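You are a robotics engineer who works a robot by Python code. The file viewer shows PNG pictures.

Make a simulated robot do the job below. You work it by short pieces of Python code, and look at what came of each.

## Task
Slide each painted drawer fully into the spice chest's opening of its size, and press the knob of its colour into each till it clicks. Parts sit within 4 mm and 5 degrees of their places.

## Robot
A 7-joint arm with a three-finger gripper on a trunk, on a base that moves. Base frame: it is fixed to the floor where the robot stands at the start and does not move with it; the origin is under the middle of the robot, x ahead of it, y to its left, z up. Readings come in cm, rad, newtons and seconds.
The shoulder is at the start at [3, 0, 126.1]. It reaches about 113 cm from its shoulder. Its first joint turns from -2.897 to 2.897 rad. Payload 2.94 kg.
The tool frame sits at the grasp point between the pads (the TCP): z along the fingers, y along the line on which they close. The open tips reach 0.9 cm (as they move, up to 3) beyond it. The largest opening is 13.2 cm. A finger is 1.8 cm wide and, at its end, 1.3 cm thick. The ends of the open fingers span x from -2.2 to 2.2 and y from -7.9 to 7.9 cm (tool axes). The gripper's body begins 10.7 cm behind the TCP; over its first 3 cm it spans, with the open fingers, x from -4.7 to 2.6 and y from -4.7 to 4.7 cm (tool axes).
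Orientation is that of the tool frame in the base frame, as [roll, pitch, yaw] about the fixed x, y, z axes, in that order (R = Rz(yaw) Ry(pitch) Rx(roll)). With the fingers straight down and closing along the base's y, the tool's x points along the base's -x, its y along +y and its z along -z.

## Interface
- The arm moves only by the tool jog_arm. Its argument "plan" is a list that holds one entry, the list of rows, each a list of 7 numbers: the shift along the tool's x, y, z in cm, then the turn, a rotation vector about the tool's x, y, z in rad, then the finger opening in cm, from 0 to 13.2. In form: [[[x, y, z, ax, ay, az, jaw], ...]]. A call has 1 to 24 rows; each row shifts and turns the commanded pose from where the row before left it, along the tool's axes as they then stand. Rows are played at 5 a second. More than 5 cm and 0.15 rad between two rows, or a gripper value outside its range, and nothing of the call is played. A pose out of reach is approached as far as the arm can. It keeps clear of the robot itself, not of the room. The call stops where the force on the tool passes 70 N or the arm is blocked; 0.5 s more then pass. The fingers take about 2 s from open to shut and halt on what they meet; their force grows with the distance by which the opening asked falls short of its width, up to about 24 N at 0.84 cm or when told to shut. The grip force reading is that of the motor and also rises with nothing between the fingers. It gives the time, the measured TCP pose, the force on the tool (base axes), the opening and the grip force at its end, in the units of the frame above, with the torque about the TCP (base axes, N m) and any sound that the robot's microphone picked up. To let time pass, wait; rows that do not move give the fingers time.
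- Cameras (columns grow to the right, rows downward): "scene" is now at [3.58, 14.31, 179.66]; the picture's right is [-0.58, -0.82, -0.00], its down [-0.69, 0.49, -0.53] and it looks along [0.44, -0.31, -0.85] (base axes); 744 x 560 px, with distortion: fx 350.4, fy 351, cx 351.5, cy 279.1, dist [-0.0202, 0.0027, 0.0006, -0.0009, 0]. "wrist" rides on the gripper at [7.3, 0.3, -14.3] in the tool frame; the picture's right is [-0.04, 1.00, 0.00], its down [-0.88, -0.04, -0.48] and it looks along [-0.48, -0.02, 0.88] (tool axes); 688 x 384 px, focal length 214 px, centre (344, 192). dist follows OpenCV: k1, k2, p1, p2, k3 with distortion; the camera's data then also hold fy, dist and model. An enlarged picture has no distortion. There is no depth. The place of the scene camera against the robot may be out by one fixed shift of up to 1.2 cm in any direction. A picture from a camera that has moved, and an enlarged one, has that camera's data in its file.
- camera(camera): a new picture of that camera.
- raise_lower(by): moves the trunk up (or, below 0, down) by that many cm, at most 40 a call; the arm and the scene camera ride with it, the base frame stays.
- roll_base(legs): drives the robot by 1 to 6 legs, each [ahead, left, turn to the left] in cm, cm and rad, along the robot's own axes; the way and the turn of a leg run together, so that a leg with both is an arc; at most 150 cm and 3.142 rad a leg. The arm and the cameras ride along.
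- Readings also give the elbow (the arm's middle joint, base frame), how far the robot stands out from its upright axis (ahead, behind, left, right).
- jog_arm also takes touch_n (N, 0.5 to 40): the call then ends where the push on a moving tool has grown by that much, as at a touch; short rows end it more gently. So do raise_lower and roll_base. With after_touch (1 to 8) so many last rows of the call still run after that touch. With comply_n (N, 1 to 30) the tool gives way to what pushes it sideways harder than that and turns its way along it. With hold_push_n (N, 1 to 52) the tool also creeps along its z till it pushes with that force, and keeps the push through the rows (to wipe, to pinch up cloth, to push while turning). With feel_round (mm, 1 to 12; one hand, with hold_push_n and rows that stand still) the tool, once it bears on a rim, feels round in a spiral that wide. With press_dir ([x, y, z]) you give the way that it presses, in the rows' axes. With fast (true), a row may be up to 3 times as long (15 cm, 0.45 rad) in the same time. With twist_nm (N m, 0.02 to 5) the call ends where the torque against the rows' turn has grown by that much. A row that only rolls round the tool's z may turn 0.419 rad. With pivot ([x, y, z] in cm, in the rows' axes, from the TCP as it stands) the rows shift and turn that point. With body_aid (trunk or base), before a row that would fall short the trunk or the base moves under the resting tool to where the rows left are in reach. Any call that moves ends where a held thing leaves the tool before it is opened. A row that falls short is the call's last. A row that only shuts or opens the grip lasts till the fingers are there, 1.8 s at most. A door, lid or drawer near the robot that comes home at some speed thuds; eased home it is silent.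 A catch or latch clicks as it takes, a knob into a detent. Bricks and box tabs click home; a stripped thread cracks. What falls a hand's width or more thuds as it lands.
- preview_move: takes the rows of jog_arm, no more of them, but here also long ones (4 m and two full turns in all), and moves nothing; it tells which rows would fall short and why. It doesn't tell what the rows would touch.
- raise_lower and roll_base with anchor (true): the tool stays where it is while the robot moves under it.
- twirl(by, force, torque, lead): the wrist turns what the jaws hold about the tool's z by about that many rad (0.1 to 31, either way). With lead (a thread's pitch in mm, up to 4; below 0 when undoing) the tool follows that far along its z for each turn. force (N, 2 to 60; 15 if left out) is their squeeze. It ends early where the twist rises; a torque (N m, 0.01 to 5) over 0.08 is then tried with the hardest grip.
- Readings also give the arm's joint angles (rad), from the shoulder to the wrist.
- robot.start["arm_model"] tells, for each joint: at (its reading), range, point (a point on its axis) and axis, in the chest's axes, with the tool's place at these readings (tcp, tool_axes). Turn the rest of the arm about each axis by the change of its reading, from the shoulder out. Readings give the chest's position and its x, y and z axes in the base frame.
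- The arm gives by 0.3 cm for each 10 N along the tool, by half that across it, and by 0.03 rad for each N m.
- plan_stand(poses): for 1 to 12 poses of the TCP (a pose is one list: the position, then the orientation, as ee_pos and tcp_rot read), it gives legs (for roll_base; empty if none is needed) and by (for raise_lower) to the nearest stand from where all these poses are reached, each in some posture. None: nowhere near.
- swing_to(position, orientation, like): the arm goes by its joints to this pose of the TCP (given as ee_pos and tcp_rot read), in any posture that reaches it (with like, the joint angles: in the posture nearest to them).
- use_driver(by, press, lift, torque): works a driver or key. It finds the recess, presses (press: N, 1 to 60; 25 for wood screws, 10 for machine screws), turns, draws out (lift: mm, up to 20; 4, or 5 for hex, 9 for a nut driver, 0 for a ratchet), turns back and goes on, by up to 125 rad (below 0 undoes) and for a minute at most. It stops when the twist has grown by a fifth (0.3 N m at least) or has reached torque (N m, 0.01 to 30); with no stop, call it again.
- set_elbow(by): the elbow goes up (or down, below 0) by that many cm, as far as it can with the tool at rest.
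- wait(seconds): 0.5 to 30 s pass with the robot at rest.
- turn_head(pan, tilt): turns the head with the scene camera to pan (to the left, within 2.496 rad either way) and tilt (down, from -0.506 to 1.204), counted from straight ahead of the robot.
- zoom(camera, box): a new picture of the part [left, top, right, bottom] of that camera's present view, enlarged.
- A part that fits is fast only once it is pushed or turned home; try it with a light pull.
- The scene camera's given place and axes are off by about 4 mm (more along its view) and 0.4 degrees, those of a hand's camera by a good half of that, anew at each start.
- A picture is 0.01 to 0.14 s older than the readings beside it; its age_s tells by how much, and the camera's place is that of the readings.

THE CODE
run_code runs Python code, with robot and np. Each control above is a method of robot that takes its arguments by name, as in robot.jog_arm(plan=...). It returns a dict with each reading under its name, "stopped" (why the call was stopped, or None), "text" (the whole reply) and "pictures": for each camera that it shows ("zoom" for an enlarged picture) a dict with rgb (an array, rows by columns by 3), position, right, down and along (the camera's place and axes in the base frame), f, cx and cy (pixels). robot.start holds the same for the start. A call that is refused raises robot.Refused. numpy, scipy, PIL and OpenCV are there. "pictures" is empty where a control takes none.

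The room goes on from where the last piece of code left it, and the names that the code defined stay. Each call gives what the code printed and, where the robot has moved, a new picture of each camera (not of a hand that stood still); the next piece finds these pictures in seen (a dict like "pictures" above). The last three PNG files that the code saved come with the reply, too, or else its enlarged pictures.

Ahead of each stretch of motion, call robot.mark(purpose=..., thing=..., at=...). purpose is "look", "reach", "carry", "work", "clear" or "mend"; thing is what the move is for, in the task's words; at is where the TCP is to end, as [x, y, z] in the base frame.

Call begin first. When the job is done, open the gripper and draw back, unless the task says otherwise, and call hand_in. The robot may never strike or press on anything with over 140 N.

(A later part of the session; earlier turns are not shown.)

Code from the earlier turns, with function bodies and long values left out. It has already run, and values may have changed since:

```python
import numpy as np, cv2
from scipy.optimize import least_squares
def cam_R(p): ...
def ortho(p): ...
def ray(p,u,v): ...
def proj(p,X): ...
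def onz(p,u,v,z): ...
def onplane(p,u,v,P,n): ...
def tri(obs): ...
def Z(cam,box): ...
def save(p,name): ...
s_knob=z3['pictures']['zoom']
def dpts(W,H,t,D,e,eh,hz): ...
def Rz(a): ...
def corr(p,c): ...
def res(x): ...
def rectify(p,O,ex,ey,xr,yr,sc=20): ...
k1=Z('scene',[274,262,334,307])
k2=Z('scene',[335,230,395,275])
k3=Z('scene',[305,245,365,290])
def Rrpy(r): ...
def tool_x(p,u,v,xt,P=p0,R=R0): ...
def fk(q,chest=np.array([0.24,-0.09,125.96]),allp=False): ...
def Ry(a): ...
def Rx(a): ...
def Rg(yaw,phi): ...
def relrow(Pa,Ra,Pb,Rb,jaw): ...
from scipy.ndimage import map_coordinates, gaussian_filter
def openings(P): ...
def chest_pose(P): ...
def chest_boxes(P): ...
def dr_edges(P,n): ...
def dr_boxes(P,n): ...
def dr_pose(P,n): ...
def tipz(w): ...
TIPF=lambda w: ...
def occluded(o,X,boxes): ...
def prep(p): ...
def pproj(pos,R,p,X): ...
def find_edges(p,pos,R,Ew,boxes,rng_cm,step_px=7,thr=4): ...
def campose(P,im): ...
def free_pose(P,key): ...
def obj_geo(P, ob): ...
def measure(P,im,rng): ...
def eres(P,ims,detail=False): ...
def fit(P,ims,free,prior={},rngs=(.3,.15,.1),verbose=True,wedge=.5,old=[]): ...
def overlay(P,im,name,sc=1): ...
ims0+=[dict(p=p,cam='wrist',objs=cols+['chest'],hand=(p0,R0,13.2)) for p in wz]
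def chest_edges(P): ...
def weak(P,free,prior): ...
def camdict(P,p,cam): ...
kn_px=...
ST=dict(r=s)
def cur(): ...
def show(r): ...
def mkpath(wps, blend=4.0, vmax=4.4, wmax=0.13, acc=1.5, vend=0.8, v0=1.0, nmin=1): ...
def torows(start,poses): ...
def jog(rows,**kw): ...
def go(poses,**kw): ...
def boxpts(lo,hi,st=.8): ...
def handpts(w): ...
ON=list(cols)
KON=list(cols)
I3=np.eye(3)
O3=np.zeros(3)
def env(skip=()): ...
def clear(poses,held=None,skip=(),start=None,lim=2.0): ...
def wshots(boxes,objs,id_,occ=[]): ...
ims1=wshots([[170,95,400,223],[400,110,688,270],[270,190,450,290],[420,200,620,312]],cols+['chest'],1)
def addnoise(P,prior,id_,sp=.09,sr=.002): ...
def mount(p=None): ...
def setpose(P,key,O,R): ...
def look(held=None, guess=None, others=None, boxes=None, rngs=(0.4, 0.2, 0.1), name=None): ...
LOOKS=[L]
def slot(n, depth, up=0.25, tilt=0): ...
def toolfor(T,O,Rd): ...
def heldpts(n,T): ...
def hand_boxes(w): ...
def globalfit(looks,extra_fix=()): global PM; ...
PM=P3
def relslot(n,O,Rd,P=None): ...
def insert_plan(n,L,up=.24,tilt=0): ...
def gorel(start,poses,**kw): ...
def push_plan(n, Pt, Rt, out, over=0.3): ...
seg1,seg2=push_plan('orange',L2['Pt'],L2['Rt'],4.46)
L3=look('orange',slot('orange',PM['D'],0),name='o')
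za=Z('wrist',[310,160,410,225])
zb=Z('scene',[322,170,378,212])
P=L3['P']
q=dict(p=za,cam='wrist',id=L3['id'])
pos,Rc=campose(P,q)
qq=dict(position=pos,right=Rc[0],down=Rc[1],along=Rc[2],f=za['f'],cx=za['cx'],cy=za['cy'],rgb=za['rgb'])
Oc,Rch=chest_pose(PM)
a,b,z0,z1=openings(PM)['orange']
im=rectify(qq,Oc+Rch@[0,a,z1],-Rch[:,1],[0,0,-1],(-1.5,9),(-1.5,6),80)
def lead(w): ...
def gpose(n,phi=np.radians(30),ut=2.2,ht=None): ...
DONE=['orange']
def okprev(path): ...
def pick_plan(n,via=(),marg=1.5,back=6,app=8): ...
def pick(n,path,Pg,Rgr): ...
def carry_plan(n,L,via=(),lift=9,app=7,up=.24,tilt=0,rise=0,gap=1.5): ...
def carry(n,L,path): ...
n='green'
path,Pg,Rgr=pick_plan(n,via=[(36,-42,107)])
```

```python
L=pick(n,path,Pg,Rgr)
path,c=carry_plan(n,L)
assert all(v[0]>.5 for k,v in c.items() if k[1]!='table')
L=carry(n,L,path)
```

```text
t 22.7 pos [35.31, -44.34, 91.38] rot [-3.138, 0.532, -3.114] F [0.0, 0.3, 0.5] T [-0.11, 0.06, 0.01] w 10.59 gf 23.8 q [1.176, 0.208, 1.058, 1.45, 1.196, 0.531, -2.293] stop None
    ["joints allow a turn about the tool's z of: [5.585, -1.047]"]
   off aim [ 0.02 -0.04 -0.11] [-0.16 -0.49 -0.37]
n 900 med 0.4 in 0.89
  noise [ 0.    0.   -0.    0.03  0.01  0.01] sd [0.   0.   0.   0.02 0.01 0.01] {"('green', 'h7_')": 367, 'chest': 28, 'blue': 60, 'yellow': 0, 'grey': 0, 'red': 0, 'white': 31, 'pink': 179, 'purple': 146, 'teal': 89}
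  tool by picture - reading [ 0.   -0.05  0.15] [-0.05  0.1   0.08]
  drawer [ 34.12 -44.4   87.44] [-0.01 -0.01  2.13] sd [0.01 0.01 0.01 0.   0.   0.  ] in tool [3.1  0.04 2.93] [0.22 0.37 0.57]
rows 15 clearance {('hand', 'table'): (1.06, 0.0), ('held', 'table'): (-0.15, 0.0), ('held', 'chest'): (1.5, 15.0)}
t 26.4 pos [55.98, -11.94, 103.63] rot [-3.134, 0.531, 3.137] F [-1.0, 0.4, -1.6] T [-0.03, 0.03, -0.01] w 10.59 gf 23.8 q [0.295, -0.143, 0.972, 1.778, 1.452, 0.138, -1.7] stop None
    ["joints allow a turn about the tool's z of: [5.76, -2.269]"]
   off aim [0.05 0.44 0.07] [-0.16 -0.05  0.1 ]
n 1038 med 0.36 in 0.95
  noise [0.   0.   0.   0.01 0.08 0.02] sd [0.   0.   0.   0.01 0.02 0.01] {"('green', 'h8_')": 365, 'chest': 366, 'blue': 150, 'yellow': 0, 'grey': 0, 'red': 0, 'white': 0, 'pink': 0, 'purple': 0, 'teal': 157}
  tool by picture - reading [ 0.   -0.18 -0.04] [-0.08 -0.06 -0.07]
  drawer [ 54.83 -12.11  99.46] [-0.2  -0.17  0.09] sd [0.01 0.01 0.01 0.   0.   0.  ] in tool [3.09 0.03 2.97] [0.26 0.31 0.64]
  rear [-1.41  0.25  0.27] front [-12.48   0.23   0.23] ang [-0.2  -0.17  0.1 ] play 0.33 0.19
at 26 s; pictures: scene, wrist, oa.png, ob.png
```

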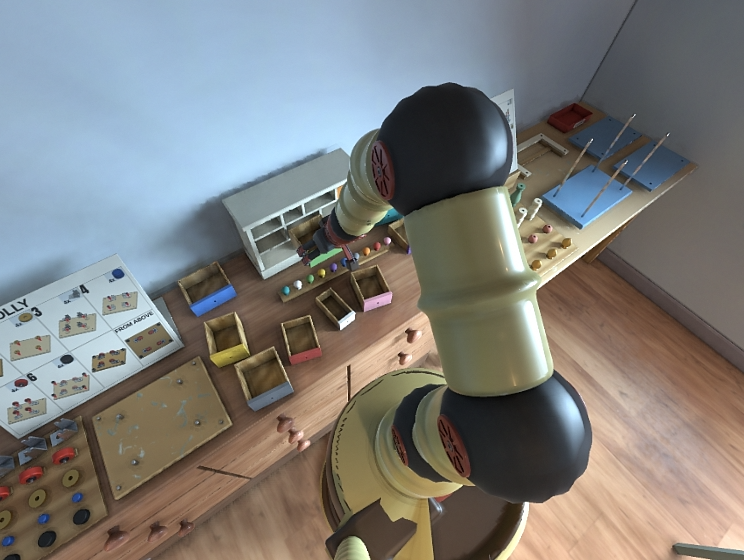

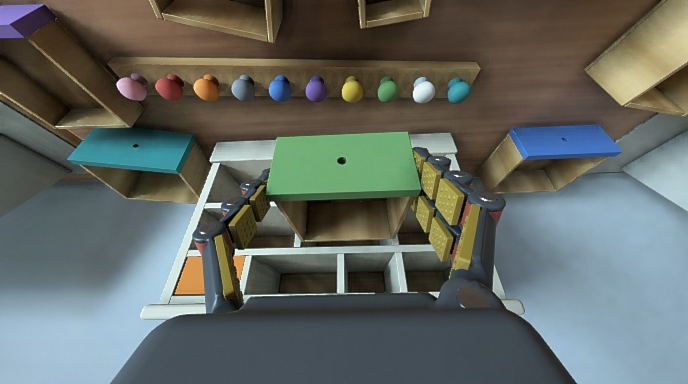

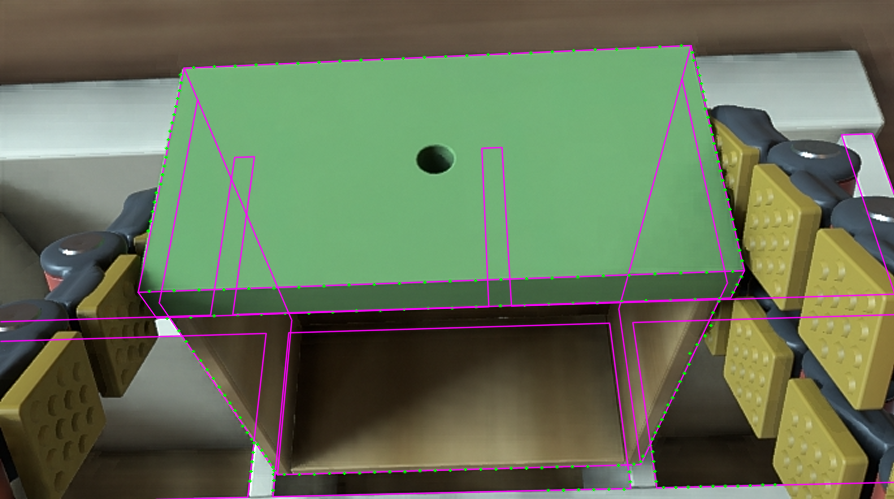

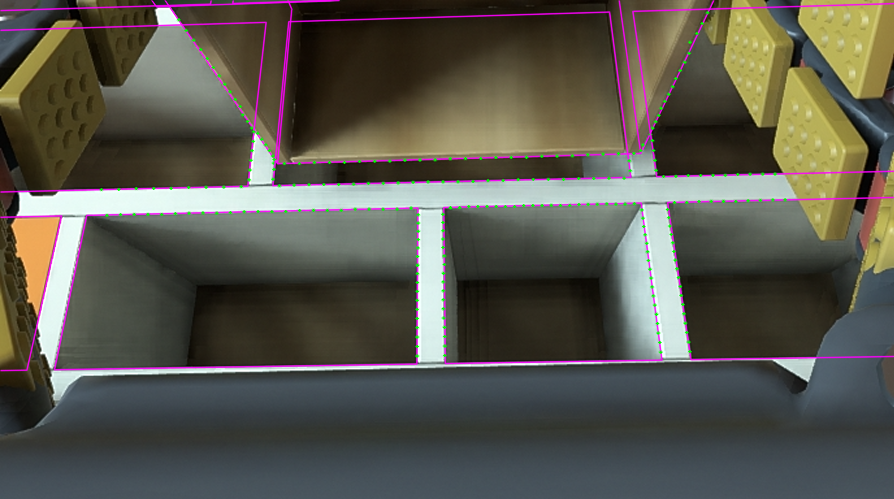

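```python
def insert_plan(n,L,up=.24,tilt=0):
    T=L['T'];j=ST['jaw'];W=PM[n+'_W']
    uf=(T[1].T@(lead(W)-T[0]))[0];dep=PM['D']-uf-.35
    wps=[(L['Pt'],L['Rt'],j),(*toolfor(T,*slot(n,-.55,up,tilt)),j,.3),(*toolfor(T,*slot(n,2.5,up,tilt*.8)),j,.5),(*toolfor(T,*slot(n,dep-1.5,up*.8)),j,.5),(*toolfor(T,*slot(n,dep,.08)),j)]
    return mkpath(wps,vmax=.9,v0=.5,vend=.4,acc=.4),dep
def facepic(n,L,name):
    Oc,Rch=chest_pose(PM);a,b,z0,z1=openings(PM)[n]
    za=Z('wrist',[270,140,430,250]);pos,Rc=campose(L['P'],dict(p=za,cam='wrist',id=L['id']))
    qq=dict(position=pos,right=Rc[0],down=Rc[1],along=Rc[2],f=za['f'],cx=za['cx'],cy=za['cy'],rgb=za['rgb'])
    im=rectify(qq,Oc+Rch@[0,a,z1],-Rch[:,1],[0,0,-1],(-1.5,a-b+1.5),(-1.5,z1-z0+1.5),50);save(im,name)
def insert(n,L,**kw):
    path,dep=insert_plan(n,L,**kw)
    robot.mark(purpose='carry',thing=n+' drawer',at=[float(v) for v in path[-1][0]])
    r=gorel((L['Pt'],L['Rt']),path,touch_n=8);assert not r['stopped']
    P,R=cur();T=L['T'];L2=look(n,(P+R@T[0],R@T[1]));rear,fr=relslot(n,L2['O'],L2['Rd']);L2['out']=-fr[0]
    assert abs(rear[0]-dep)<.5
    return L2
def pushhome(n,L2):
    seg1,seg2=push_plan(n,L2['Pt'],L2['Rt'],L2['out'],over=.3)
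    c=clear(seg1+seg2,lim=1.0);assert all(v[0]>.15 for k,v in c.items() if k[1]!='chest')
    robot.mark(purpose='work',thing=n+' drawer',at=[float(v) for v in seg2[-1][0]])
    r=gorel((L2['Pt'],L2['Rt']),seg1);assert not r['stopped']
    r=gorel(cur(),seg2,touch_n=6)
    L3=look();print('  lead past face',round((L3['Pt']+L3['Rt']@lead(ST['jaw']))[0]-PM['cx'],2));DONE.append(n)
    facepic(n,L3,'face.png');return L3
L2=insert(n,L);L3=pushhome(n,L2)
```

```text
t 30.6 pos [63.7, -12.44, 103.32] rot [-3.139, 0.53, 3.134] F [1.2, 0.6, -1.5] T [0.05, 0.05, 0.01] w 10.59 gf 23.6 q [0.258, 0.155, 0.698, 1.737, 1.333, 0.127, -1.546] stop None
    ["joints allow a turn about the tool's z of: [5.236, -2.443]"]
n 1012 med 0.44 in 0.95
  noise [-0.    0.   -0.   -0.06  0.08 -0.06] sd [0.   0.   0.   0.01 0.01 0.01] {"('green', 'h9_')": 254, 'chest': 648, 'blue': 71, 'yellow': 0, 'grey': 0, 'red': 0, 'white': 0, 'pink': 0, 'purple': 0, 'teal': 39}
  tool by picture - reading [ 0.01 -0.01  0.07] [ 0.04 -0.01 -0.02]
  drawer [ 62.53 -12.42  99.28] [ 0.29 -0.17  0.26] sd [0.01 0.01 0.01 0.   0.   0.  ] in tool [3.1  0.03 2.95] [0.38 0.21 0.79]
  rear [ 6.29 -0.02  0.08] front [-4.78 -0.08  0.05] ang [ 0.29 -0.17  0.27] play 0.33 0.19
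rows 25 clearance {('hand', 'chest'): (-0.0, 24.0)}
t 33.4 pos [57.82, -16.24, 103.28] rot [-3.141, 0.523, -3.138] F [0.0, 0.5, 0.0] T [0.02, 0.0, 0.02] w 6.38 gf 0.0 q [0.377, -0.024, 0.883, 1.737, 1.309, 0.192, -1.635] stop None
    ["joints allow a turn about the tool's z of: [5.411, -2.269]"]
t 37.5 pos [63.72, -16.2, 103.16] rot [3.139, 0.516, 3.141] F [-1.4, 0.8, -0.2] T [-0.01, 0.0, 0.04] w 6.38 gf 0.2 q [0.332, 0.201, 0.656, 1.721, 1.18, 0.176, -1.466] stop stopped in row 16: the force on the tool changed by as much as was asked; the commanded pose now lies on the row's line, as far along as the tool got
    ["joints allow a turn about the tool's z of: [5.061, -2.269]", "stopped in row 16: the force on the tool changed by as much as was asked; the commanded pose now lies on the row's line, as far along as the tool got"]
n 844 med 0.55 in 0.96
  noise [ 0.    0.    0.    0.12  0.07 -0.06] sd [0.   0.   0.   0.01 0.01 0.01] {'chest': 751, 'blue': 42, 'yellow': 0, 'grey': 0, 'red': 0, 'white': 0, 'pink': 0, 'purple': 0, 'teal': 51}
  tool by picture - reading [-0.02 -0.    0.1 ] [-0.06 -0.02  0.04]
  lead past face -0.02
at 37 s; pictures: scene, wrist, face.png
```

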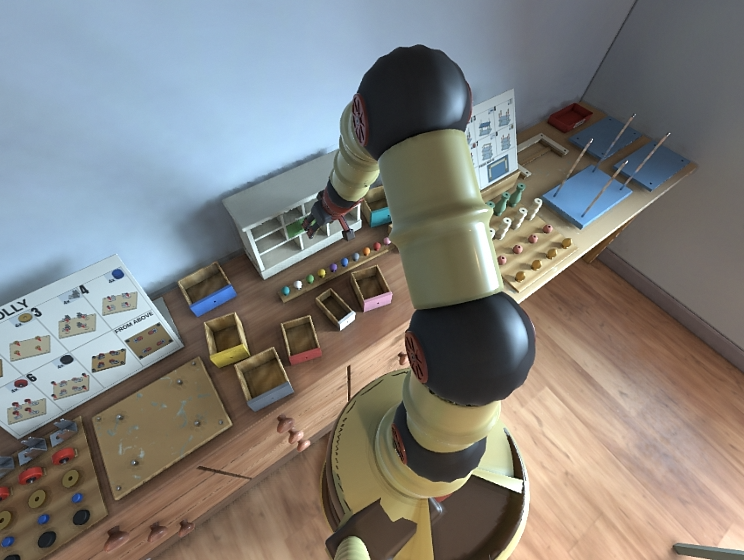

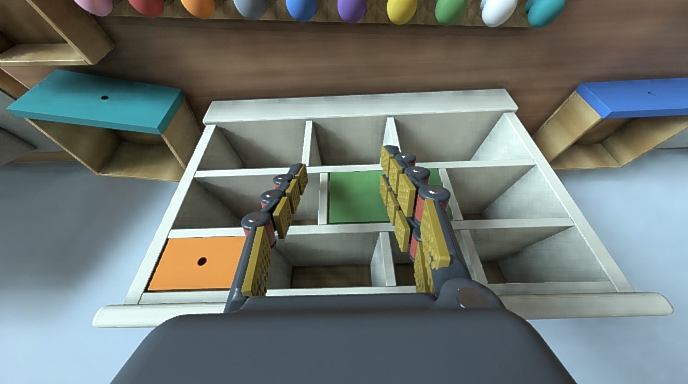

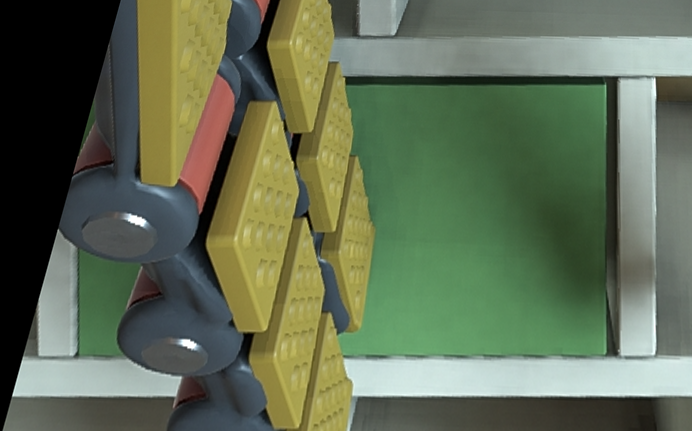

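```python
n='purple'
path,Pg,Rgr=pick_plan(n,via=[(47,-38,104)])
L=pick(n,path,Pg,Rgr)
path,c=carry_plan(n,L)
assert all(v[0]>.5 for k,v in c.items() if k[1]!='table')
L=carry(n,L,path)
```

```text
rows 14 clearance {('hand', 'chest'): (0.29, 0.0), ('hand', 'purple'): (0.75, 14.0), ('hand', 'table'): (1.12, 14.0), ('hand', 'k_pink'): (1.28, 14.0), ('hand', 'rack'): (1.93, 14.0)}
t 42.2 pos [50.08, -43.68, 91.25] rot [3.14, 0.526, 3.113] F [0.3, -0.3, -0.6] T [0.04, 0.04, 0.01] w 9.82 gf 23.9 q [0.911, 0.342, 0.995, 1.283, 1.203, 0.428, -1.977] stop None
    ["joints allow a turn about the tool's z of: [5.411, -1.396]"]
   off aim [ 0.02 -0.01  0.07] [ 0.08 -0.14 -0.05]
n 737 med 0.34 in 0.95
  noise [-0.    0.   -0.   -0.01  0.   -0.07] sd [0.   0.   0.   0.02 0.03 0.01] {"('purple', 'h11_')": 354, 'chest': 64, 'blue': 0, 'yellow': 0, 'grey': 0, 'red': 0, 'white': 0, 'pink': 27, 'teal': 292}
  tool by picture - reading [ 0.06 -0.01  0.11] [-0.13  0.09 -0.2 ]
  drawer [ 49.07 -43.65  87.54] [ 0.    0.03 -1.47] sd [0.01 0.01 0.02 0.   0.   0.  ] in tool [2.84 0.01 2.77] [0.05 0.09 0.32]
rows 13 clearance {('hand', 'table'): (0.77, 0.0), ('hand', 'rack'): (1.52, 0.0), ('hand', 'k_pink'): (1.47, 1.0), ('held', 'table'): (-0.02, 0.0), ('held', 'rack'): (1.51, 0.0), ('held', 'ctop'): (0.97, 13.0), ('held', 'chest'): (1.5, 13.0)}
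t 45.9 pos [55.88, -18.22, 109.57] rot [-3.137, 0.525, 3.135] F [0.0, 0.8, -0.6] T [-0.01, 0.03, 0.02] w 9.82 gf 23.1 q [0.431, -0.07, 0.717, 1.866, 0.991, 0.246, -1.347] stop None
    ["joints allow a turn about the tool's z of: [4.887, -2.269]"]
   off aim [ 0.07  0.13 -0.11] [-0.18  0.01 -0.18]
n 933 med 0.4 in 0.94
  noise [-0.   -0.   -0.    0.03  0.07 -0.01] sd [0.   0.   0.   0.02 0.02 0.01] {"('purple', 'h12_')": 316, 'chest': 386, 'blue': 67, 'yellow': 0, 'grey': 0, 'red': 0, 'white': 0, 'pink': 0, 'teal': 164}
  tool by picture - reading [-0.01  0.03  0.08] [ 0.01 -0.07 -0.02]
  drawer [ 54.82 -18.19 105.81] [-0.   -0.11  0.05] sd [0.02 0.01 0.01 0.   0.   0.  ] in tool [2.84 0.   2.79] [0.21 0.05 0.58]
  rear [-1.42  0.16  0.22] front [-12.49   0.15   0.2 ] ang [-0.   -0.11  0.06] play 0.27 0.19
at 46 s; pictures: scene, wrist, oa.png, ob.png
```

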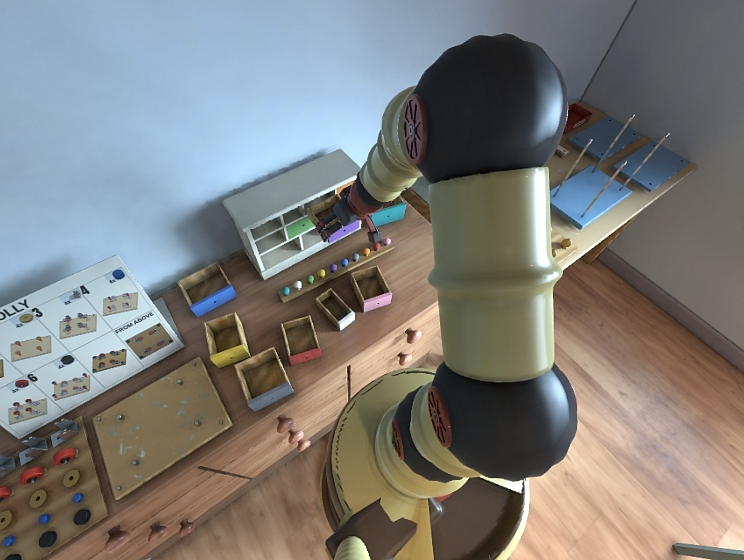

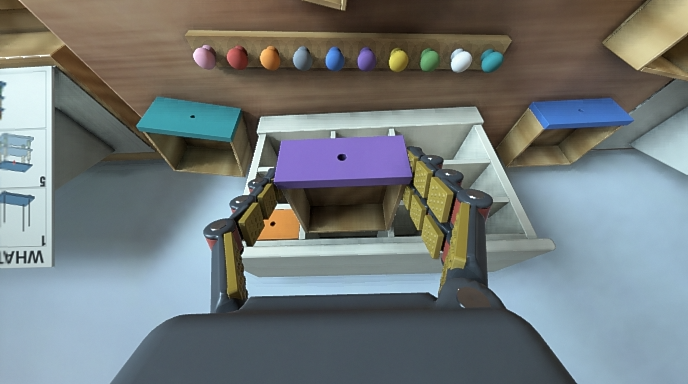

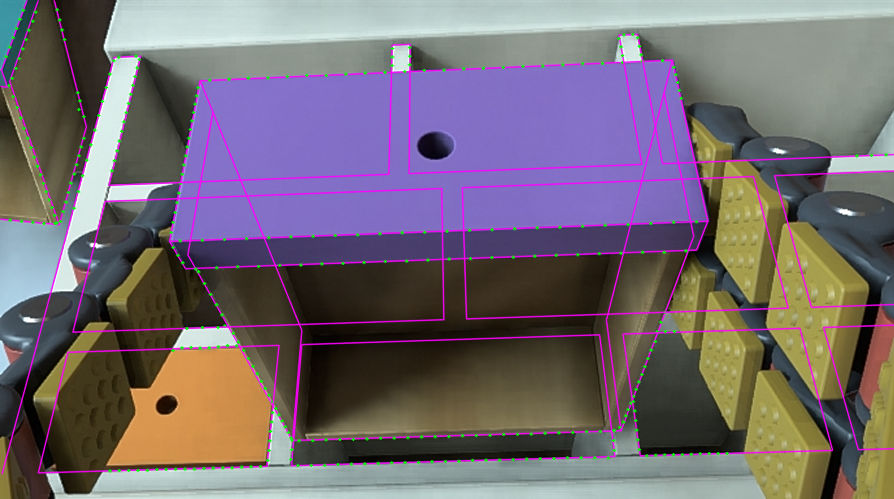

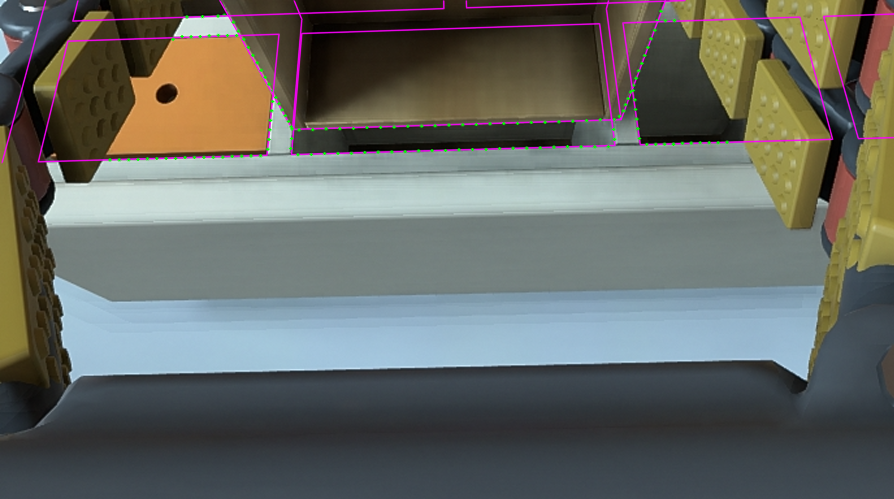

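```python
L2=insert(n,L);L3=pushhome(n,L2)
n='teal'
path,Pg,Rgr=pick_plan(n,via=[],app=9,back=7)
print(np.array([p[0] for p in path]))
```

```text
t 49.6 pos [63.51, -18.41, 109.47] rot [-3.137, 0.527, 3.136] F [-0.2, 2.3, -1.8] T [0.11, 0.13, 0.23] w 9.82 gf 23.7 q [0.374, 0.155, 0.548, 1.772, 0.831, 0.243, -1.136] stop None
    ["joints allow a turn about the tool's z of: [4.363, -2.269]"]
n 697 med 0.36 in 0.99
  noise [ 0.   -0.    0.    0.09 -0.11 -0.07] sd [0.   0.   0.   0.02 0.01 0.01] {"('purple', 'h13_')": 211, 'chest': 437, 'blue': 20, 'yellow': 0, 'grey': 0, 'red': 0, 'white': 0, 'pink': 0, 'teal': 29}
  tool by picture - reading [-0.02  0.01  0.06] [ 0.06 -0.01  0.03]
  drawer [ 62.43 -18.4  105.71] [-0.12  0.   -0.09] sd [0.01 0.01 0.01 0.   0.   0.  ] in tool [2.84 0.   2.76] [0.05 0.2  0.33]
  rear [ 6.19 -0.08  0.1 ] front [-4.88 -0.07  0.1 ] ang [-0.12  0.   -0.08] play 0.27 0.19
rows 25 clearance {('hand', 'chest'): (-0.0, 24.0), ('hand', 'ctop'): (0.71, 24.0)}
t 52.8 pos [58.04, -21.81, 109.14] rot [3.14, 0.522, 3.134] F [-0.2, 0.5, 0.0] T [-0.03, 0.03, -0.01] w 5.62 gf 0.0 q [0.485, 0.01, 0.707, 1.77, 0.93, 0.293, -1.33] stop None
    ["joints allow a turn about the tool's z of: [4.712, -2.094]"]
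t 56.4 pos [63.72, -21.69, 109.2] rot [-3.138, 0.525, -3.136] F [-3.1, 1.8, 1.5] T [0.03, 0.01, 0.11] w 5.62 gf 0.8 q [0.433, 0.161, 0.604, 1.684, 0.82, 0.295, -1.183] stop None
    ["joints allow a turn about the tool's z of: [4.363, -2.094]"]
n 747 med 0.47 in 0.96
  noise [ 0.    0.   -0.    0.02  0.02 -0.07] sd [0.   0.   0.   0.01 0.01 0.01] {'chest': 657, 'blue': 17, 'yellow': 0, 'grey': 0, 'red': 0, 'white': 0, 'pink': 0, 'teal': 73}
  tool by picture - reading [-0.02 -0.02 -0.06] [ 0.12 -0.04  0.08]
  lead past face 0.01
rows 12 clearance {('hand', 'chest'): (0.26, 0.0), ('hand', 'ctop'): (0.81, 0.0), ('hand', 'teal'): (0.33, 12.0), ('hand', 'plinth'): (1.12, 10.7)}
[[ 62.75 -21.69 109.34]
 [ 60.53 -21.69 109.65]
 [ 57.56 -23.04 109.36]
 [ 57.8  -26.75 107.34]
 [ 58.58 -30.42 105.26]
 [ 59.37 -34.09 103.18]
 [ 60.15 -37.76 101.1 ]
 [ 61.39 -40.73  98.36]
 [ 63.03 -41.54  95.36]
 [ 64.25 -41.84  93.18]
 [ 64.98 -42.01  91.88]
 [ 65.22 -42.07  91.46]]
at 56 s; pictures: scene, wrist, face.png
```

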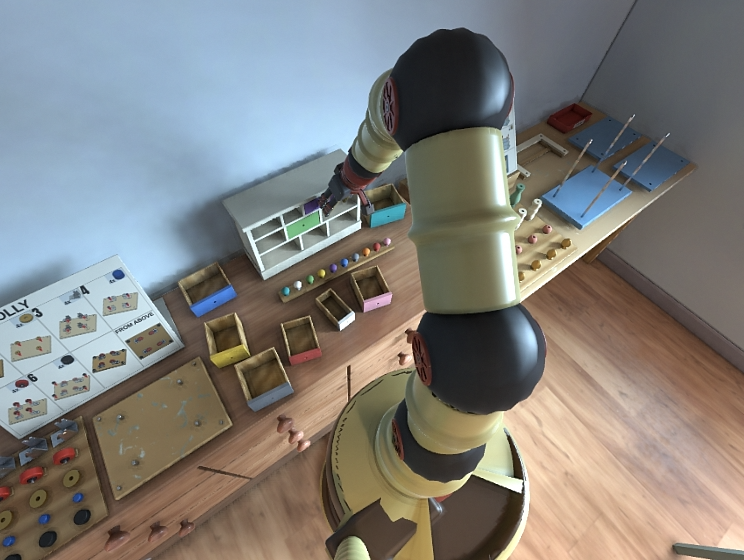

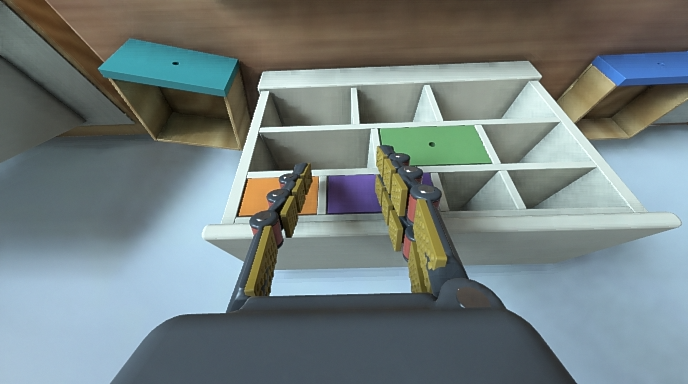

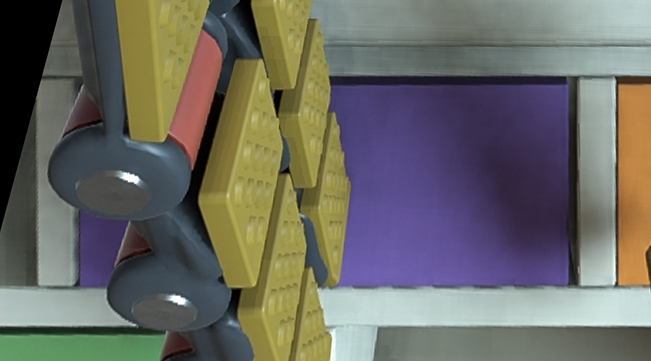

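```python
def prepick(n,via=(),back=7,pre=6.5):
    P,R=cur();Pg,Rgr=gpose(n);jo=13.2
    wps=[(P,R,ST['jaw']),(P+[-back,0,1],R,ST['jaw']+.3*(jo-ST['jaw']),4)]+[(np.array(v,float),Rgr,jo,8) for v in via]+[(Pg-Rgr[:,2]*(pre+4),Rgr,jo,3.5),(Pg-Rgr[:,2]*pre,Rgr,jo)]
    path=mkpath(wps,vend=.6,acc=1.3);c=clear(path,start=(P,R,ST['jaw']));return path,Pg,Rgr,c
path,Pg,Rgr,c=prepick(n)
assert okprev(path)
robot.mark(purpose='reach',thing=n+' drawer',at=[float(v) for v in Pg])
r=go(path)
L=look(n,dr_pose(PM,n),others=['chest']+[k for k in ON if k!=n],name='o')
print(dr_pose(PM,n)[0],np.degrees(PM[n+'_a']))
```

```text
rows 11 clearance {('hand', 'chest'): (0.26, 0.0), ('hand', 'ctop'): (0.81, 0.0)}
t 59.0 pos [62.15, -41.41, 96.84] rot [3.136, 0.52, 2.9] F [0.2, -0.3, 0.1] T [-0.01, 0.01, -0.04] w 13.17 gf 0.1 q [0.696, 0.445, 0.728, 1.342, 1.005, 0.271, -1.389] stop None
    ["joints allow a turn about the tool's z of: [4.712, -2.094]"]
   off aim [ 0.09 -0.1  -0.25] [ 0.32  0.13 -0.14]
n 341 med 0.26 in 1.0
  noise [-0.   -0.   -0.   -0.04  0.05 -0.04] sd [0.   0.   0.   0.19 0.1  0.15] {"('teal', 'h15_')": 302, 'chest': 39, 'blue': 0, 'yellow': 0, 'grey': 0, 'red': 0, 'white': 0, 'pink': 0}
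  tool by picture - reading [-0.03 -0.15  0.07] [ 0.07 -0.05  0.12]
  drawer [ 63.62 -41.87  87.42] [  0.07   0.05 -13.41] sd [0.17 0.15 0.09 0.   0.   0.  ] in tool [ 3.39 -0.01  8.99] [-0.3  -0.11  0.15]
[ 63.66 -41.69  87.43] -13.54372207908981
at 59 s; pictures: scene, wrist, oa.png, ob.png
```

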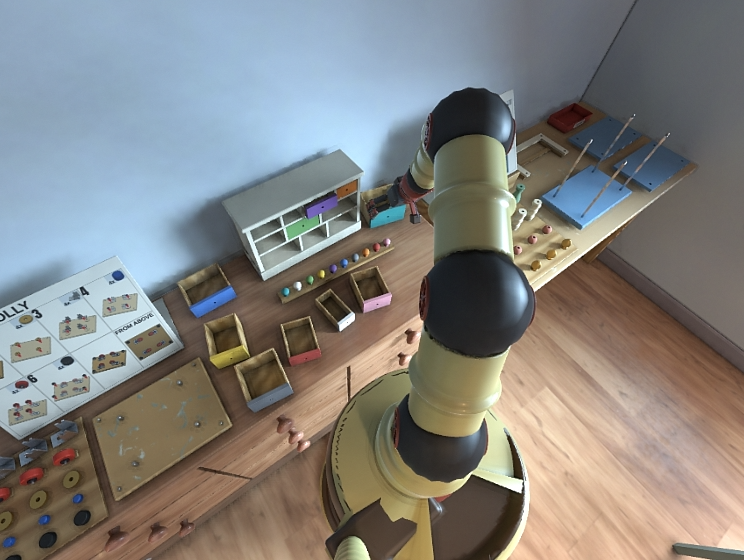

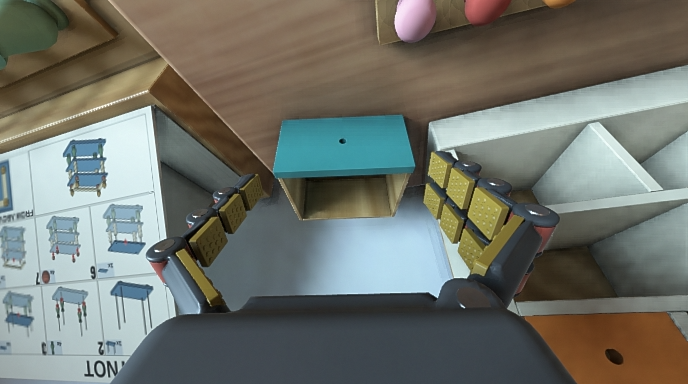

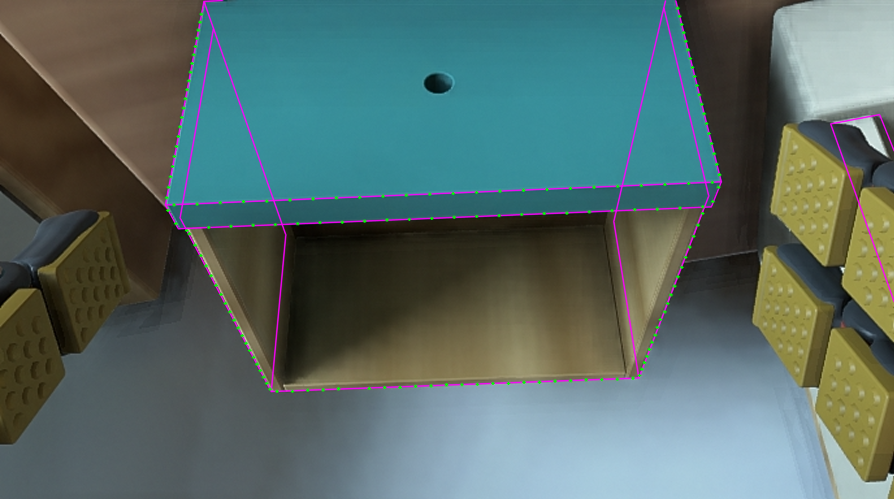

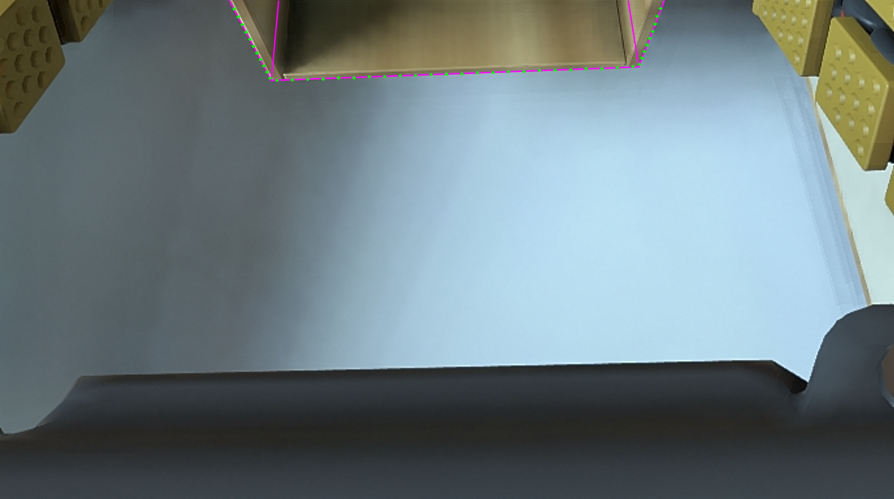

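```python
zb=Z('scene',[275,165,375,245])
```

```text
at 59 s; pictures: 143_zoom.png
```

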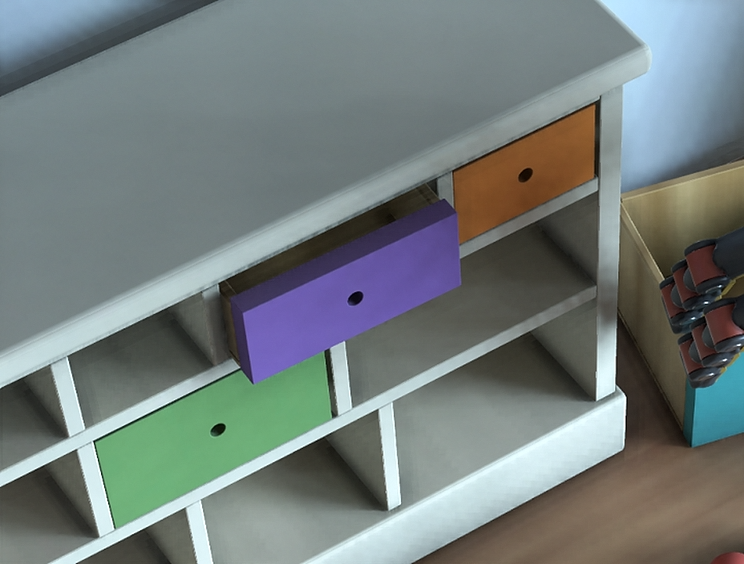

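```python
q=camdict(PM,zb['pictures']['zoom'] if 'pictures' in zb else zb,'scene')
def holepos(n,P=None):
    P=P or PM;Oc,Rc=chest_pose(P);a,b,z0,z1=openings(P)[n];return Oc+Rc@np.array([0,(a+b)/2,z0+P[n+'_H']/2])
for k,uv in(('purple',(354,298)),('orange',(525,174.5)),('green',(218,430))):
    h=holepos(k);print(k,onz(q,*uv,h[2])-h)
EXTRA=[]
_env=env
def env(skip=()): return _env(skip)+[e for e in EXTRA if e[0] not in skip]
a,b,z0,z1=openings(PM)['purple'];EXTRA.append(('purple_out',*chest_pose(PM),(-2.8,b,z0),(0,a,z1)))
Pg,Rgr=gpose(n)
# the same grasp, relative to the drawer as just seen
O0,Rd0=dr_pose(PM,n);Tg=(Rgr.T@(O0-Pg),Rgr.T@Rd0);Pg2,Rg2=toolfor(Tg,L['O'],L['Rd'])
path=mkpath([(L['Pt'],L['Rt'],13.2),(Pg2,Rg2,13.2)],vmax=2,vend=.6,v0=.8,acc=1)
clear(path)
r=gorel((L['Pt'],L['Rt']),path+[(Pg2,Rg2,PM[n+'_W']-1)])
assert not r['stopped'] and abs(r['grip_width']-PM[n+'_W'])<.5
ON.remove(n);L=look(n,(L['O'],L['Rd']));LOOKS.append(L)
path,c=carry_plan(n,L,lift=[-3,0,7],via=[(51,-36,99.5)],app=1.5,rise=3.5,tilt=np.radians(1.5),up=.26)
print(np.array([p[0] for p in path]))
```

```text
purple [-1.75  0.14  0.  ]
orange [0.1  0.08 0.  ]
green [0.05 0.09 0.  ]
rows 5 clearance {('hand', 'chest'): (1.36, 4.0), ('hand', 'teal'): (0.12, 1.0), ('hand', 'plinth'): (1.31, 4.0)}
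t 61.2 pos [65.35, -42.23, 91.56] rot [-3.137, 0.522, 2.906] F [0.0, 0.4, 1.1] T [0.07, 0.03, 0.01] w 12.55 gf 23.2 q [0.67, 0.586, 0.742, 1.199, 1.028, 0.244, -1.396] stop None
    ["joints allow a turn about the tool's z of: [4.887, -2.094]"]
n 375 med 0.38 in 0.98
  noise [ 0.    0.   -0.   -0.03  0.08 -0.04] sd [0.01 0.01 0.01 0.22 0.12 0.21] {"('teal', 'h16_')": 368, 'chest': 7, 'blue': 0, 'yellow': 0, 'grey': 0, 'red': 0, 'white': 0, 'pink': 0}
  tool by picture - reading [-0.05  0.09  0.08] [-0.06  0.    0.16]
  drawer [ 63.65 -41.75  87.45] [ -0.01   0.   -13.27] sd [0.23 0.23 0.07 0.01 0.01 0.01] in tool [3.56 0.02 2.78] [ 0.28 -0.08  0.19]
rows 16 clearance {('hand', 'table'): (1.97, 0.0), ('hand', 'chest'): (1.47, 0.0), ('hand', 'plinth'): (1.51, 0.0), ('held', 'table'): (-0.07, 0.0), ('held', 'chest'): (1.32, 16.0), ('held', 'k_yellow'): (0.28, 16.0), ('held', 'k_white'): (0.17, 16.0), ('held', 'k_green'): (0.17, 16.0), ('held', 'k_teal'): (0.17, 16.0), ('held', 'plinth'): (1.03, 16.0)}
[[ 64.98 -42.23  92.41]
 [ 64.05 -42.22  94.55]
 [ 61.84 -41.66  97.43]
 [ 58.42 -40.07  98.87]
 [ 54.95 -37.93  99.18]
 [ 52.6  -34.63  99.4 ]
 [ 51.85 -30.64  99.51]
 [ 52.19 -26.56  99.55]
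 [ 52.7  -22.5   99.57]
 [ 53.21 -18.44  99.59]
 [ 53.72 -14.38  99.61]
 [ 54.23 -10.32  99.63]
 [ 54.81  -6.47  99.43]
 [ 55.66  -4.24  98.11]
 [ 56.33  -3.76  96.68]
 [ 56.55  -3.75  96.16]]
at 61 s; pictures: scene, wrist, 146_zoom.png, 147_zoom.png, 148_zoom.png
```

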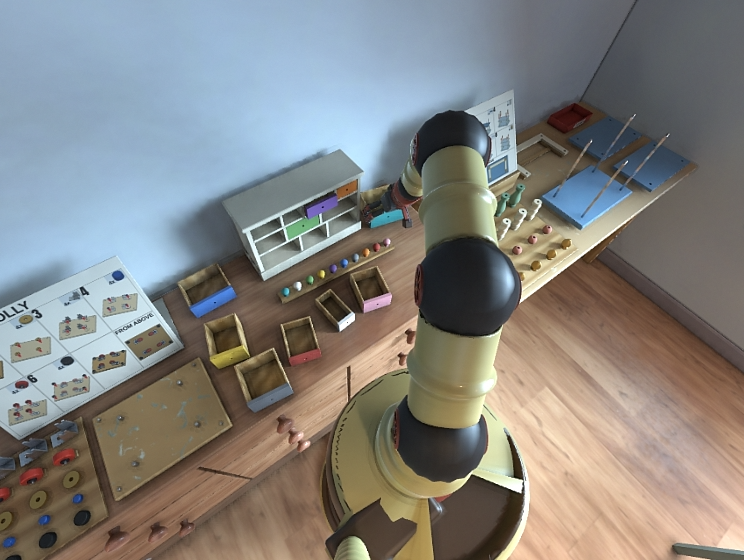

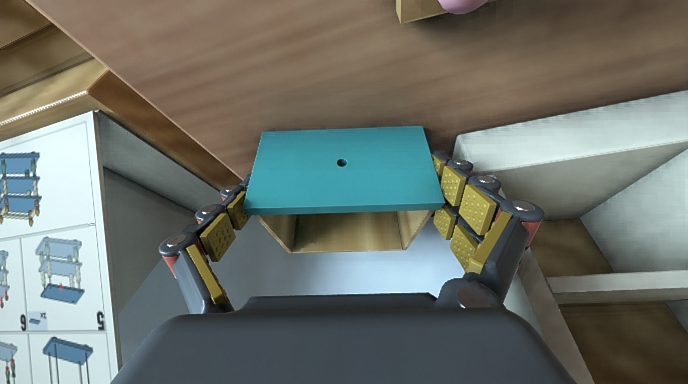

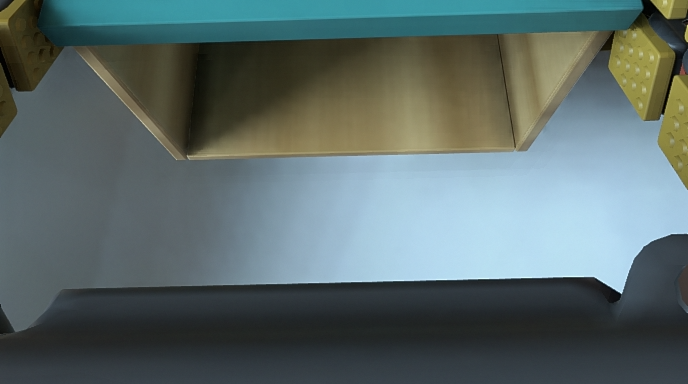

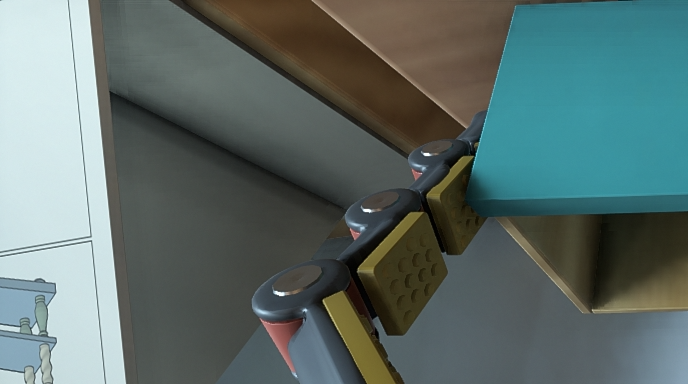

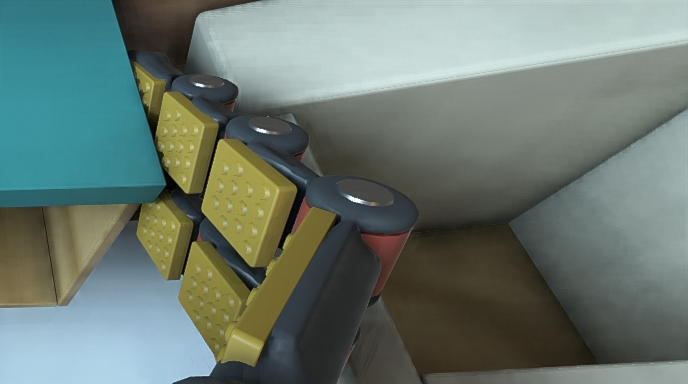

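```python
def ell_contour(pos,C,a,c,th,Rk=np.eye(3)):
    Sm=Rk@np.diag([a,a,c]);o=np.linalg.solve(Sm,pos-C);d=np.linalg.norm(o);w=o/d
    e1=np.cross([0,0,1.],w);
    if np.linalg.norm(e1)<1e-6: e1=np.array([1.,0,0])
    e1/=np.linalg.norm(e1);e2=np.cross(w,e1)
    U=w/d+np.sqrt(1-1/d**2)*(np.cos(th)[:,None]*e1+np.sin(th)[:,None]*e2)
    return U@Sm.T+C,U
def radial_edges(p,uv,nr,r,thr=5):
    g=prep(p);ss=np.arange(-r-1,r+1.01,.25);tg=np.c_[-nr[:,1],nr[:,0]];prof=0
    for k in(-1,0,1):
        pts=uv[:,None,:]+ss[None,:,None]*nr[:,None,:]+k*tg[:,None,:]
        prof=prof+np.stack([map_coordinates(g[c],[pts[...,1]-.5,pts[...,0]-.5],order=1) for c in range(3)])/3
    gr=np.linalg.norm(prof[:,:,4:]-prof[:,:,:-4],axis=0);sc=ss[2:-2];j=(gr*np.exp(-.5*(sc/r)**2)).argmax(1)
    ok=(j>=2)&(j<len(sc)-2)&(gr[np.arange(len(j)),j]>thr)
    return ok,uv+sc[j][:,None]*nr
def knob_meas(p,pos,R,C,a,c,rng,boxes=(),Rk=np.eye(3),zmin=-.6):
    th=np.linspace(0,2*np.pi,48,endpoint=False);X,U=ell_contour(pos,C,a,c,th,Rk);uv,dz=pproj(pos,R,p,X)
    if dz.min()<3: return None
    tg=np.roll(uv,-1,0)-np.roll(uv,1,0);tg/=np.linalg.norm(tg,axis=1)[:,None];nr=np.c_[tg[:,1],-tg[:,0]]
    r=max(2,rng*p['f']/dz.mean());Hh,Ww=p['rgb'].shape[:2]
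    ok=(uv[:,0]>r+3)&(uv[:,0]<Ww-r-4)&(uv[:,1]>r+3)&(uv[:,1]<Hh-r-4)&(U[:,2]>zmin)
    if len(boxes): ok&=~occluded(pos,X,boxes)
    if ok.sum()<8: return None
    o2,f=radial_edges(p,uv[ok],nr[ok],r)
    if o2.sum()<8: return None
    return th[ok][o2],f[o2],nr[ok][o2]
def imboxes(P,im):
    boxes=[]
    for ob in list(im['objs'])+list(im.get('occ',[])):
        if ob=='chest': continue
        O,Ro,E,B=obj_geo(P,ob);boxes+=[(O,Ro,lo,hi) for lo,hi in B]
    if im.get('hand'): hp,hR,hw=im['hand'];boxes+=[(hp,hR,lo,hi) for lo,hi in hand_boxes(hw)]
    return boxes
views=[(PM,dict(p=p,cam='scene',objs=[])) for p in(k1,k2,k3)]+[(PM,im) for im in ims1+ims0[-4:-3]]
for Lk in LOOKS[:1]: views+=[(PM,im) for im in Lk['ims']]
for Lk in LOOKS[2:-1]: views+=[(Lk['P'],im) for im in Lk['ims']]
qk=camdict(PM,s_knob,'scene');KO=list(kn_px)
x=np.r_[np.concatenate([onz(qk,*kn_px[k],90.4)[:2] for k in KO]),90.4,1.15,1.0]
for rg in(.35,.2,.12):
    ms=[]
    for P,im in views:
        pos,R=campose(P,im);bx=imboxes(P,im)
        for i,k in enumerate(KO):
            m=knob_meas(im['p'],pos,R,np.r_[x[2*i:2*i+2],x[20]],x[21],x[22],rg,bx)
            if m: ms.append((im['p'],pos,R,i,m))
    def f(x):
        r=[]
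        for p,pos,R,i,(th,uv,nr) in ms:
            X,_=ell_contour(pos,np.r_[x[2*i:2*i+2],x[20]],x[21],x[22],th);u,dz=pproj(pos,R,p,X);r.append(((u-uv)*nr).sum(1)*dz/p['f']/.03)
        return np.concatenate(r)
    o=least_squares(f,x,loss='cauchy');x=o.x;print(len(ms),np.median(np.abs(o.fun))*.03,x[20:])
KN={k:np.r_[x[2*i:2*i+2],x[20]] for i,k in enumerate(KO)};KA,KC=x[21:23]
print(KN,[sum(m[3]==i for m in ms) for i in range(10)],'top',x[20]+x[22],'floor',PM['cz'])
im=ims1[2];pos,R=campose(PM,im)
qq=camdict(PM,LOOKS[0]['ims'][1]['p'],'wrist')
pos,R=campose(PM,LOOKS[0]['ims'][1]);qq['position']=pos;qq['right'],qq['down'],qq['along']=R
d=KN['red']-pos;d/=np.linalg.norm(d);ex=np.cross(d,[0,0,1]);ex/=np.linalg.norm(ex);ey=np.cross(d,ex);print(np.degrees(np.arcsin(d[2])))
save(rectify(qq,KN['red'],ex,ey,(-6,6),(-2,4),70),'r1.png')
```

```text
53 0.022745463106549894 [90.5   1.18  0.91]
53 0.01998772483342559 [90.49  1.18  0.92]
55 0.01709273287965267 [90.49  1.18  0.92]
{'teal': array([57.97,  0.97, 90.49]), 'white': array([57.72, -3.04, 90.49]), 'green': array([57.46, -7.02, 90.49]), 'yellow': array([ 57.19, -11.02,  90.49]), 'purple': array([ 56.92, -15.  ,  90.49]), 'blue': array([ 56.65, -18.99,  90.49]), 'grey': array([ 56.4 , -22.99,  90.49]), 'orange': array([ 56.15, -26.99,  90.49]), 'red': array([ 55.88, -30.98,  90.49]), 'pink': array([ 55.63, -34.97,  90.49])} [5, 5, 4, 3, 5, 4, 6, 8, 7, 8] top 91.41722791569023 floor 91.47499175936323
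-16.36328679942135
at 61 s; pictures: r1.png
```

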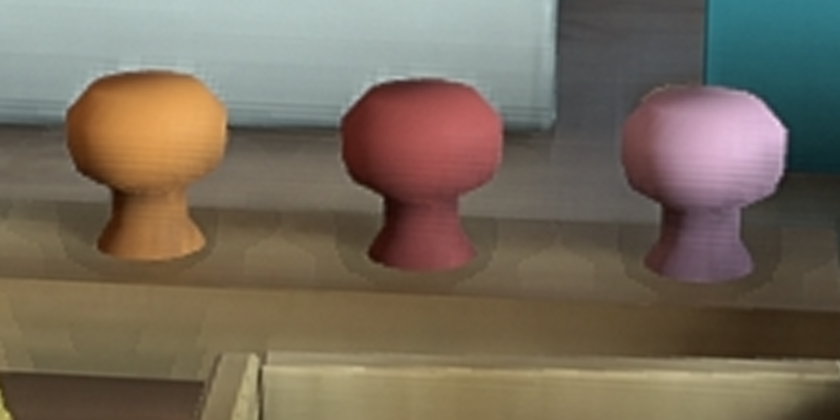

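```python
def _env(skip=()):
    P=PM;E=[('table',O3,I3,(29.3,-54,0),(79.8,120,P['zt'])),('wall',O3,I3,(80,-200,0),(90,200,250)),('posterL',O3,I3,(58,31.5,87),(80,90,115)),('posterR',O3,I3,(56,-120,80),(80,-61.5,112)),('board',O3,I3,(30,27,87),(56,60,91))]
    O,R=chest_pose(P);zt=P['h0']+P['h1']+P['h2']+2*P['td']
    E+=[('chest',O,R,(0,-P['Wi']-1.2,-4),(12,1.2,zt+.8)),('ctop',O,R,(-.7,-P['Wi']-1.9,zt+.6),(12.3,1.9,zt+2)),('plinth',O,R,(-.5,-P['Wi']-1.7,-4),(12.3,1.7,0))]
    E.append(('rack',np.array([56.8,-17.0,P['zt']]),Rz(-.065),(-1.85,-20,0),(1.85,20,1.4)))
    for n in KON: E.append(('k_'+n,KN[n],I3,(-1.15,-1.15,-1.7),(1.15,1.15,.93)))
    for n in ON:
        O,R=dr_pose(P,n);E.append((n,O,R,(0,-P[n+'_W']/2,0),(P['D'],P[n+'_W']/2,P[n+'_H'])))
    return [e for e in E if e[0] not in skip]
TILT=np.radians(1.5)
path,c=carry_plan(n,L,lift=[-3,0,7],via=[(51,-36,99.5)],app=1.5,rise=3.5,tilt=TILT,up=.3,gap=1.6)
L=carry(n,L,path)
```

```text
rows 16 clearance {('hand', 'table'): (1.97, 0.0), ('hand', 'chest'): (1.47, 0.0), ('hand', 'plinth'): (1.51, 0.0), ('held', 'table'): (-0.07, 0.0), ('held', 'chest'): (1.42, 16.0), ('held', 'k_white'): (0.53, 16.0), ('held', 'k_teal'): (0.53, 16.0), ('held', 'k_yellow'): (0.55, 16.0), ('held', 'k_green'): (0.55, 16.0), ('held', 'plinth'): (1.14, 16.0)}
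t 65.5 pos [56.37, -3.85, 96.04] rot [-3.133, 0.498, -3.14] F [-0.7, -0.3, -1.6] T [-0.01, 0.04, -0.02] w 12.55 gf 22.5 q [0.091, -0.239, 1.365, 1.51, 1.456, 0.037, -1.534] stop None
    ["joints allow a turn about the tool's z of: [5.934, -2.793]"]
   off aim [-0.08 -0.1  -0.16] [-0.15 -0.11  0.05]
n 758 med 0.36 in 0.98
  noise [-0.    0.   -0.    0.09  0.02 -0.03] sd [0.   0.   0.   0.01 0.03 0.01] {"('teal', 'h17_')": 370, 'chest': 275, 'blue': 69, 'yellow': 44, 'grey': 0, 'red': 0, 'white': 0, 'pink': 0}
  tool by picture - reading [ 0.02  0.07 -0.01] [ 0.06 -0.15 -0.1 ]
  drawer [54.61 -3.78 91.88] [-0.06  1.23 -0.01] sd [0.01 0.01 0.01 0.   0.   0.  ] in tool [3.56 0.02 2.79] [ 0.3  -0.09  0.24]
  rear [-1.64 -0.04  0.17] front [-12.71  -0.04   0.41] ang [-0.06  1.23  0.  ] play 0.31 0.14
at 66 s; pictures: scene, wrist, oa.png, ob.png
```

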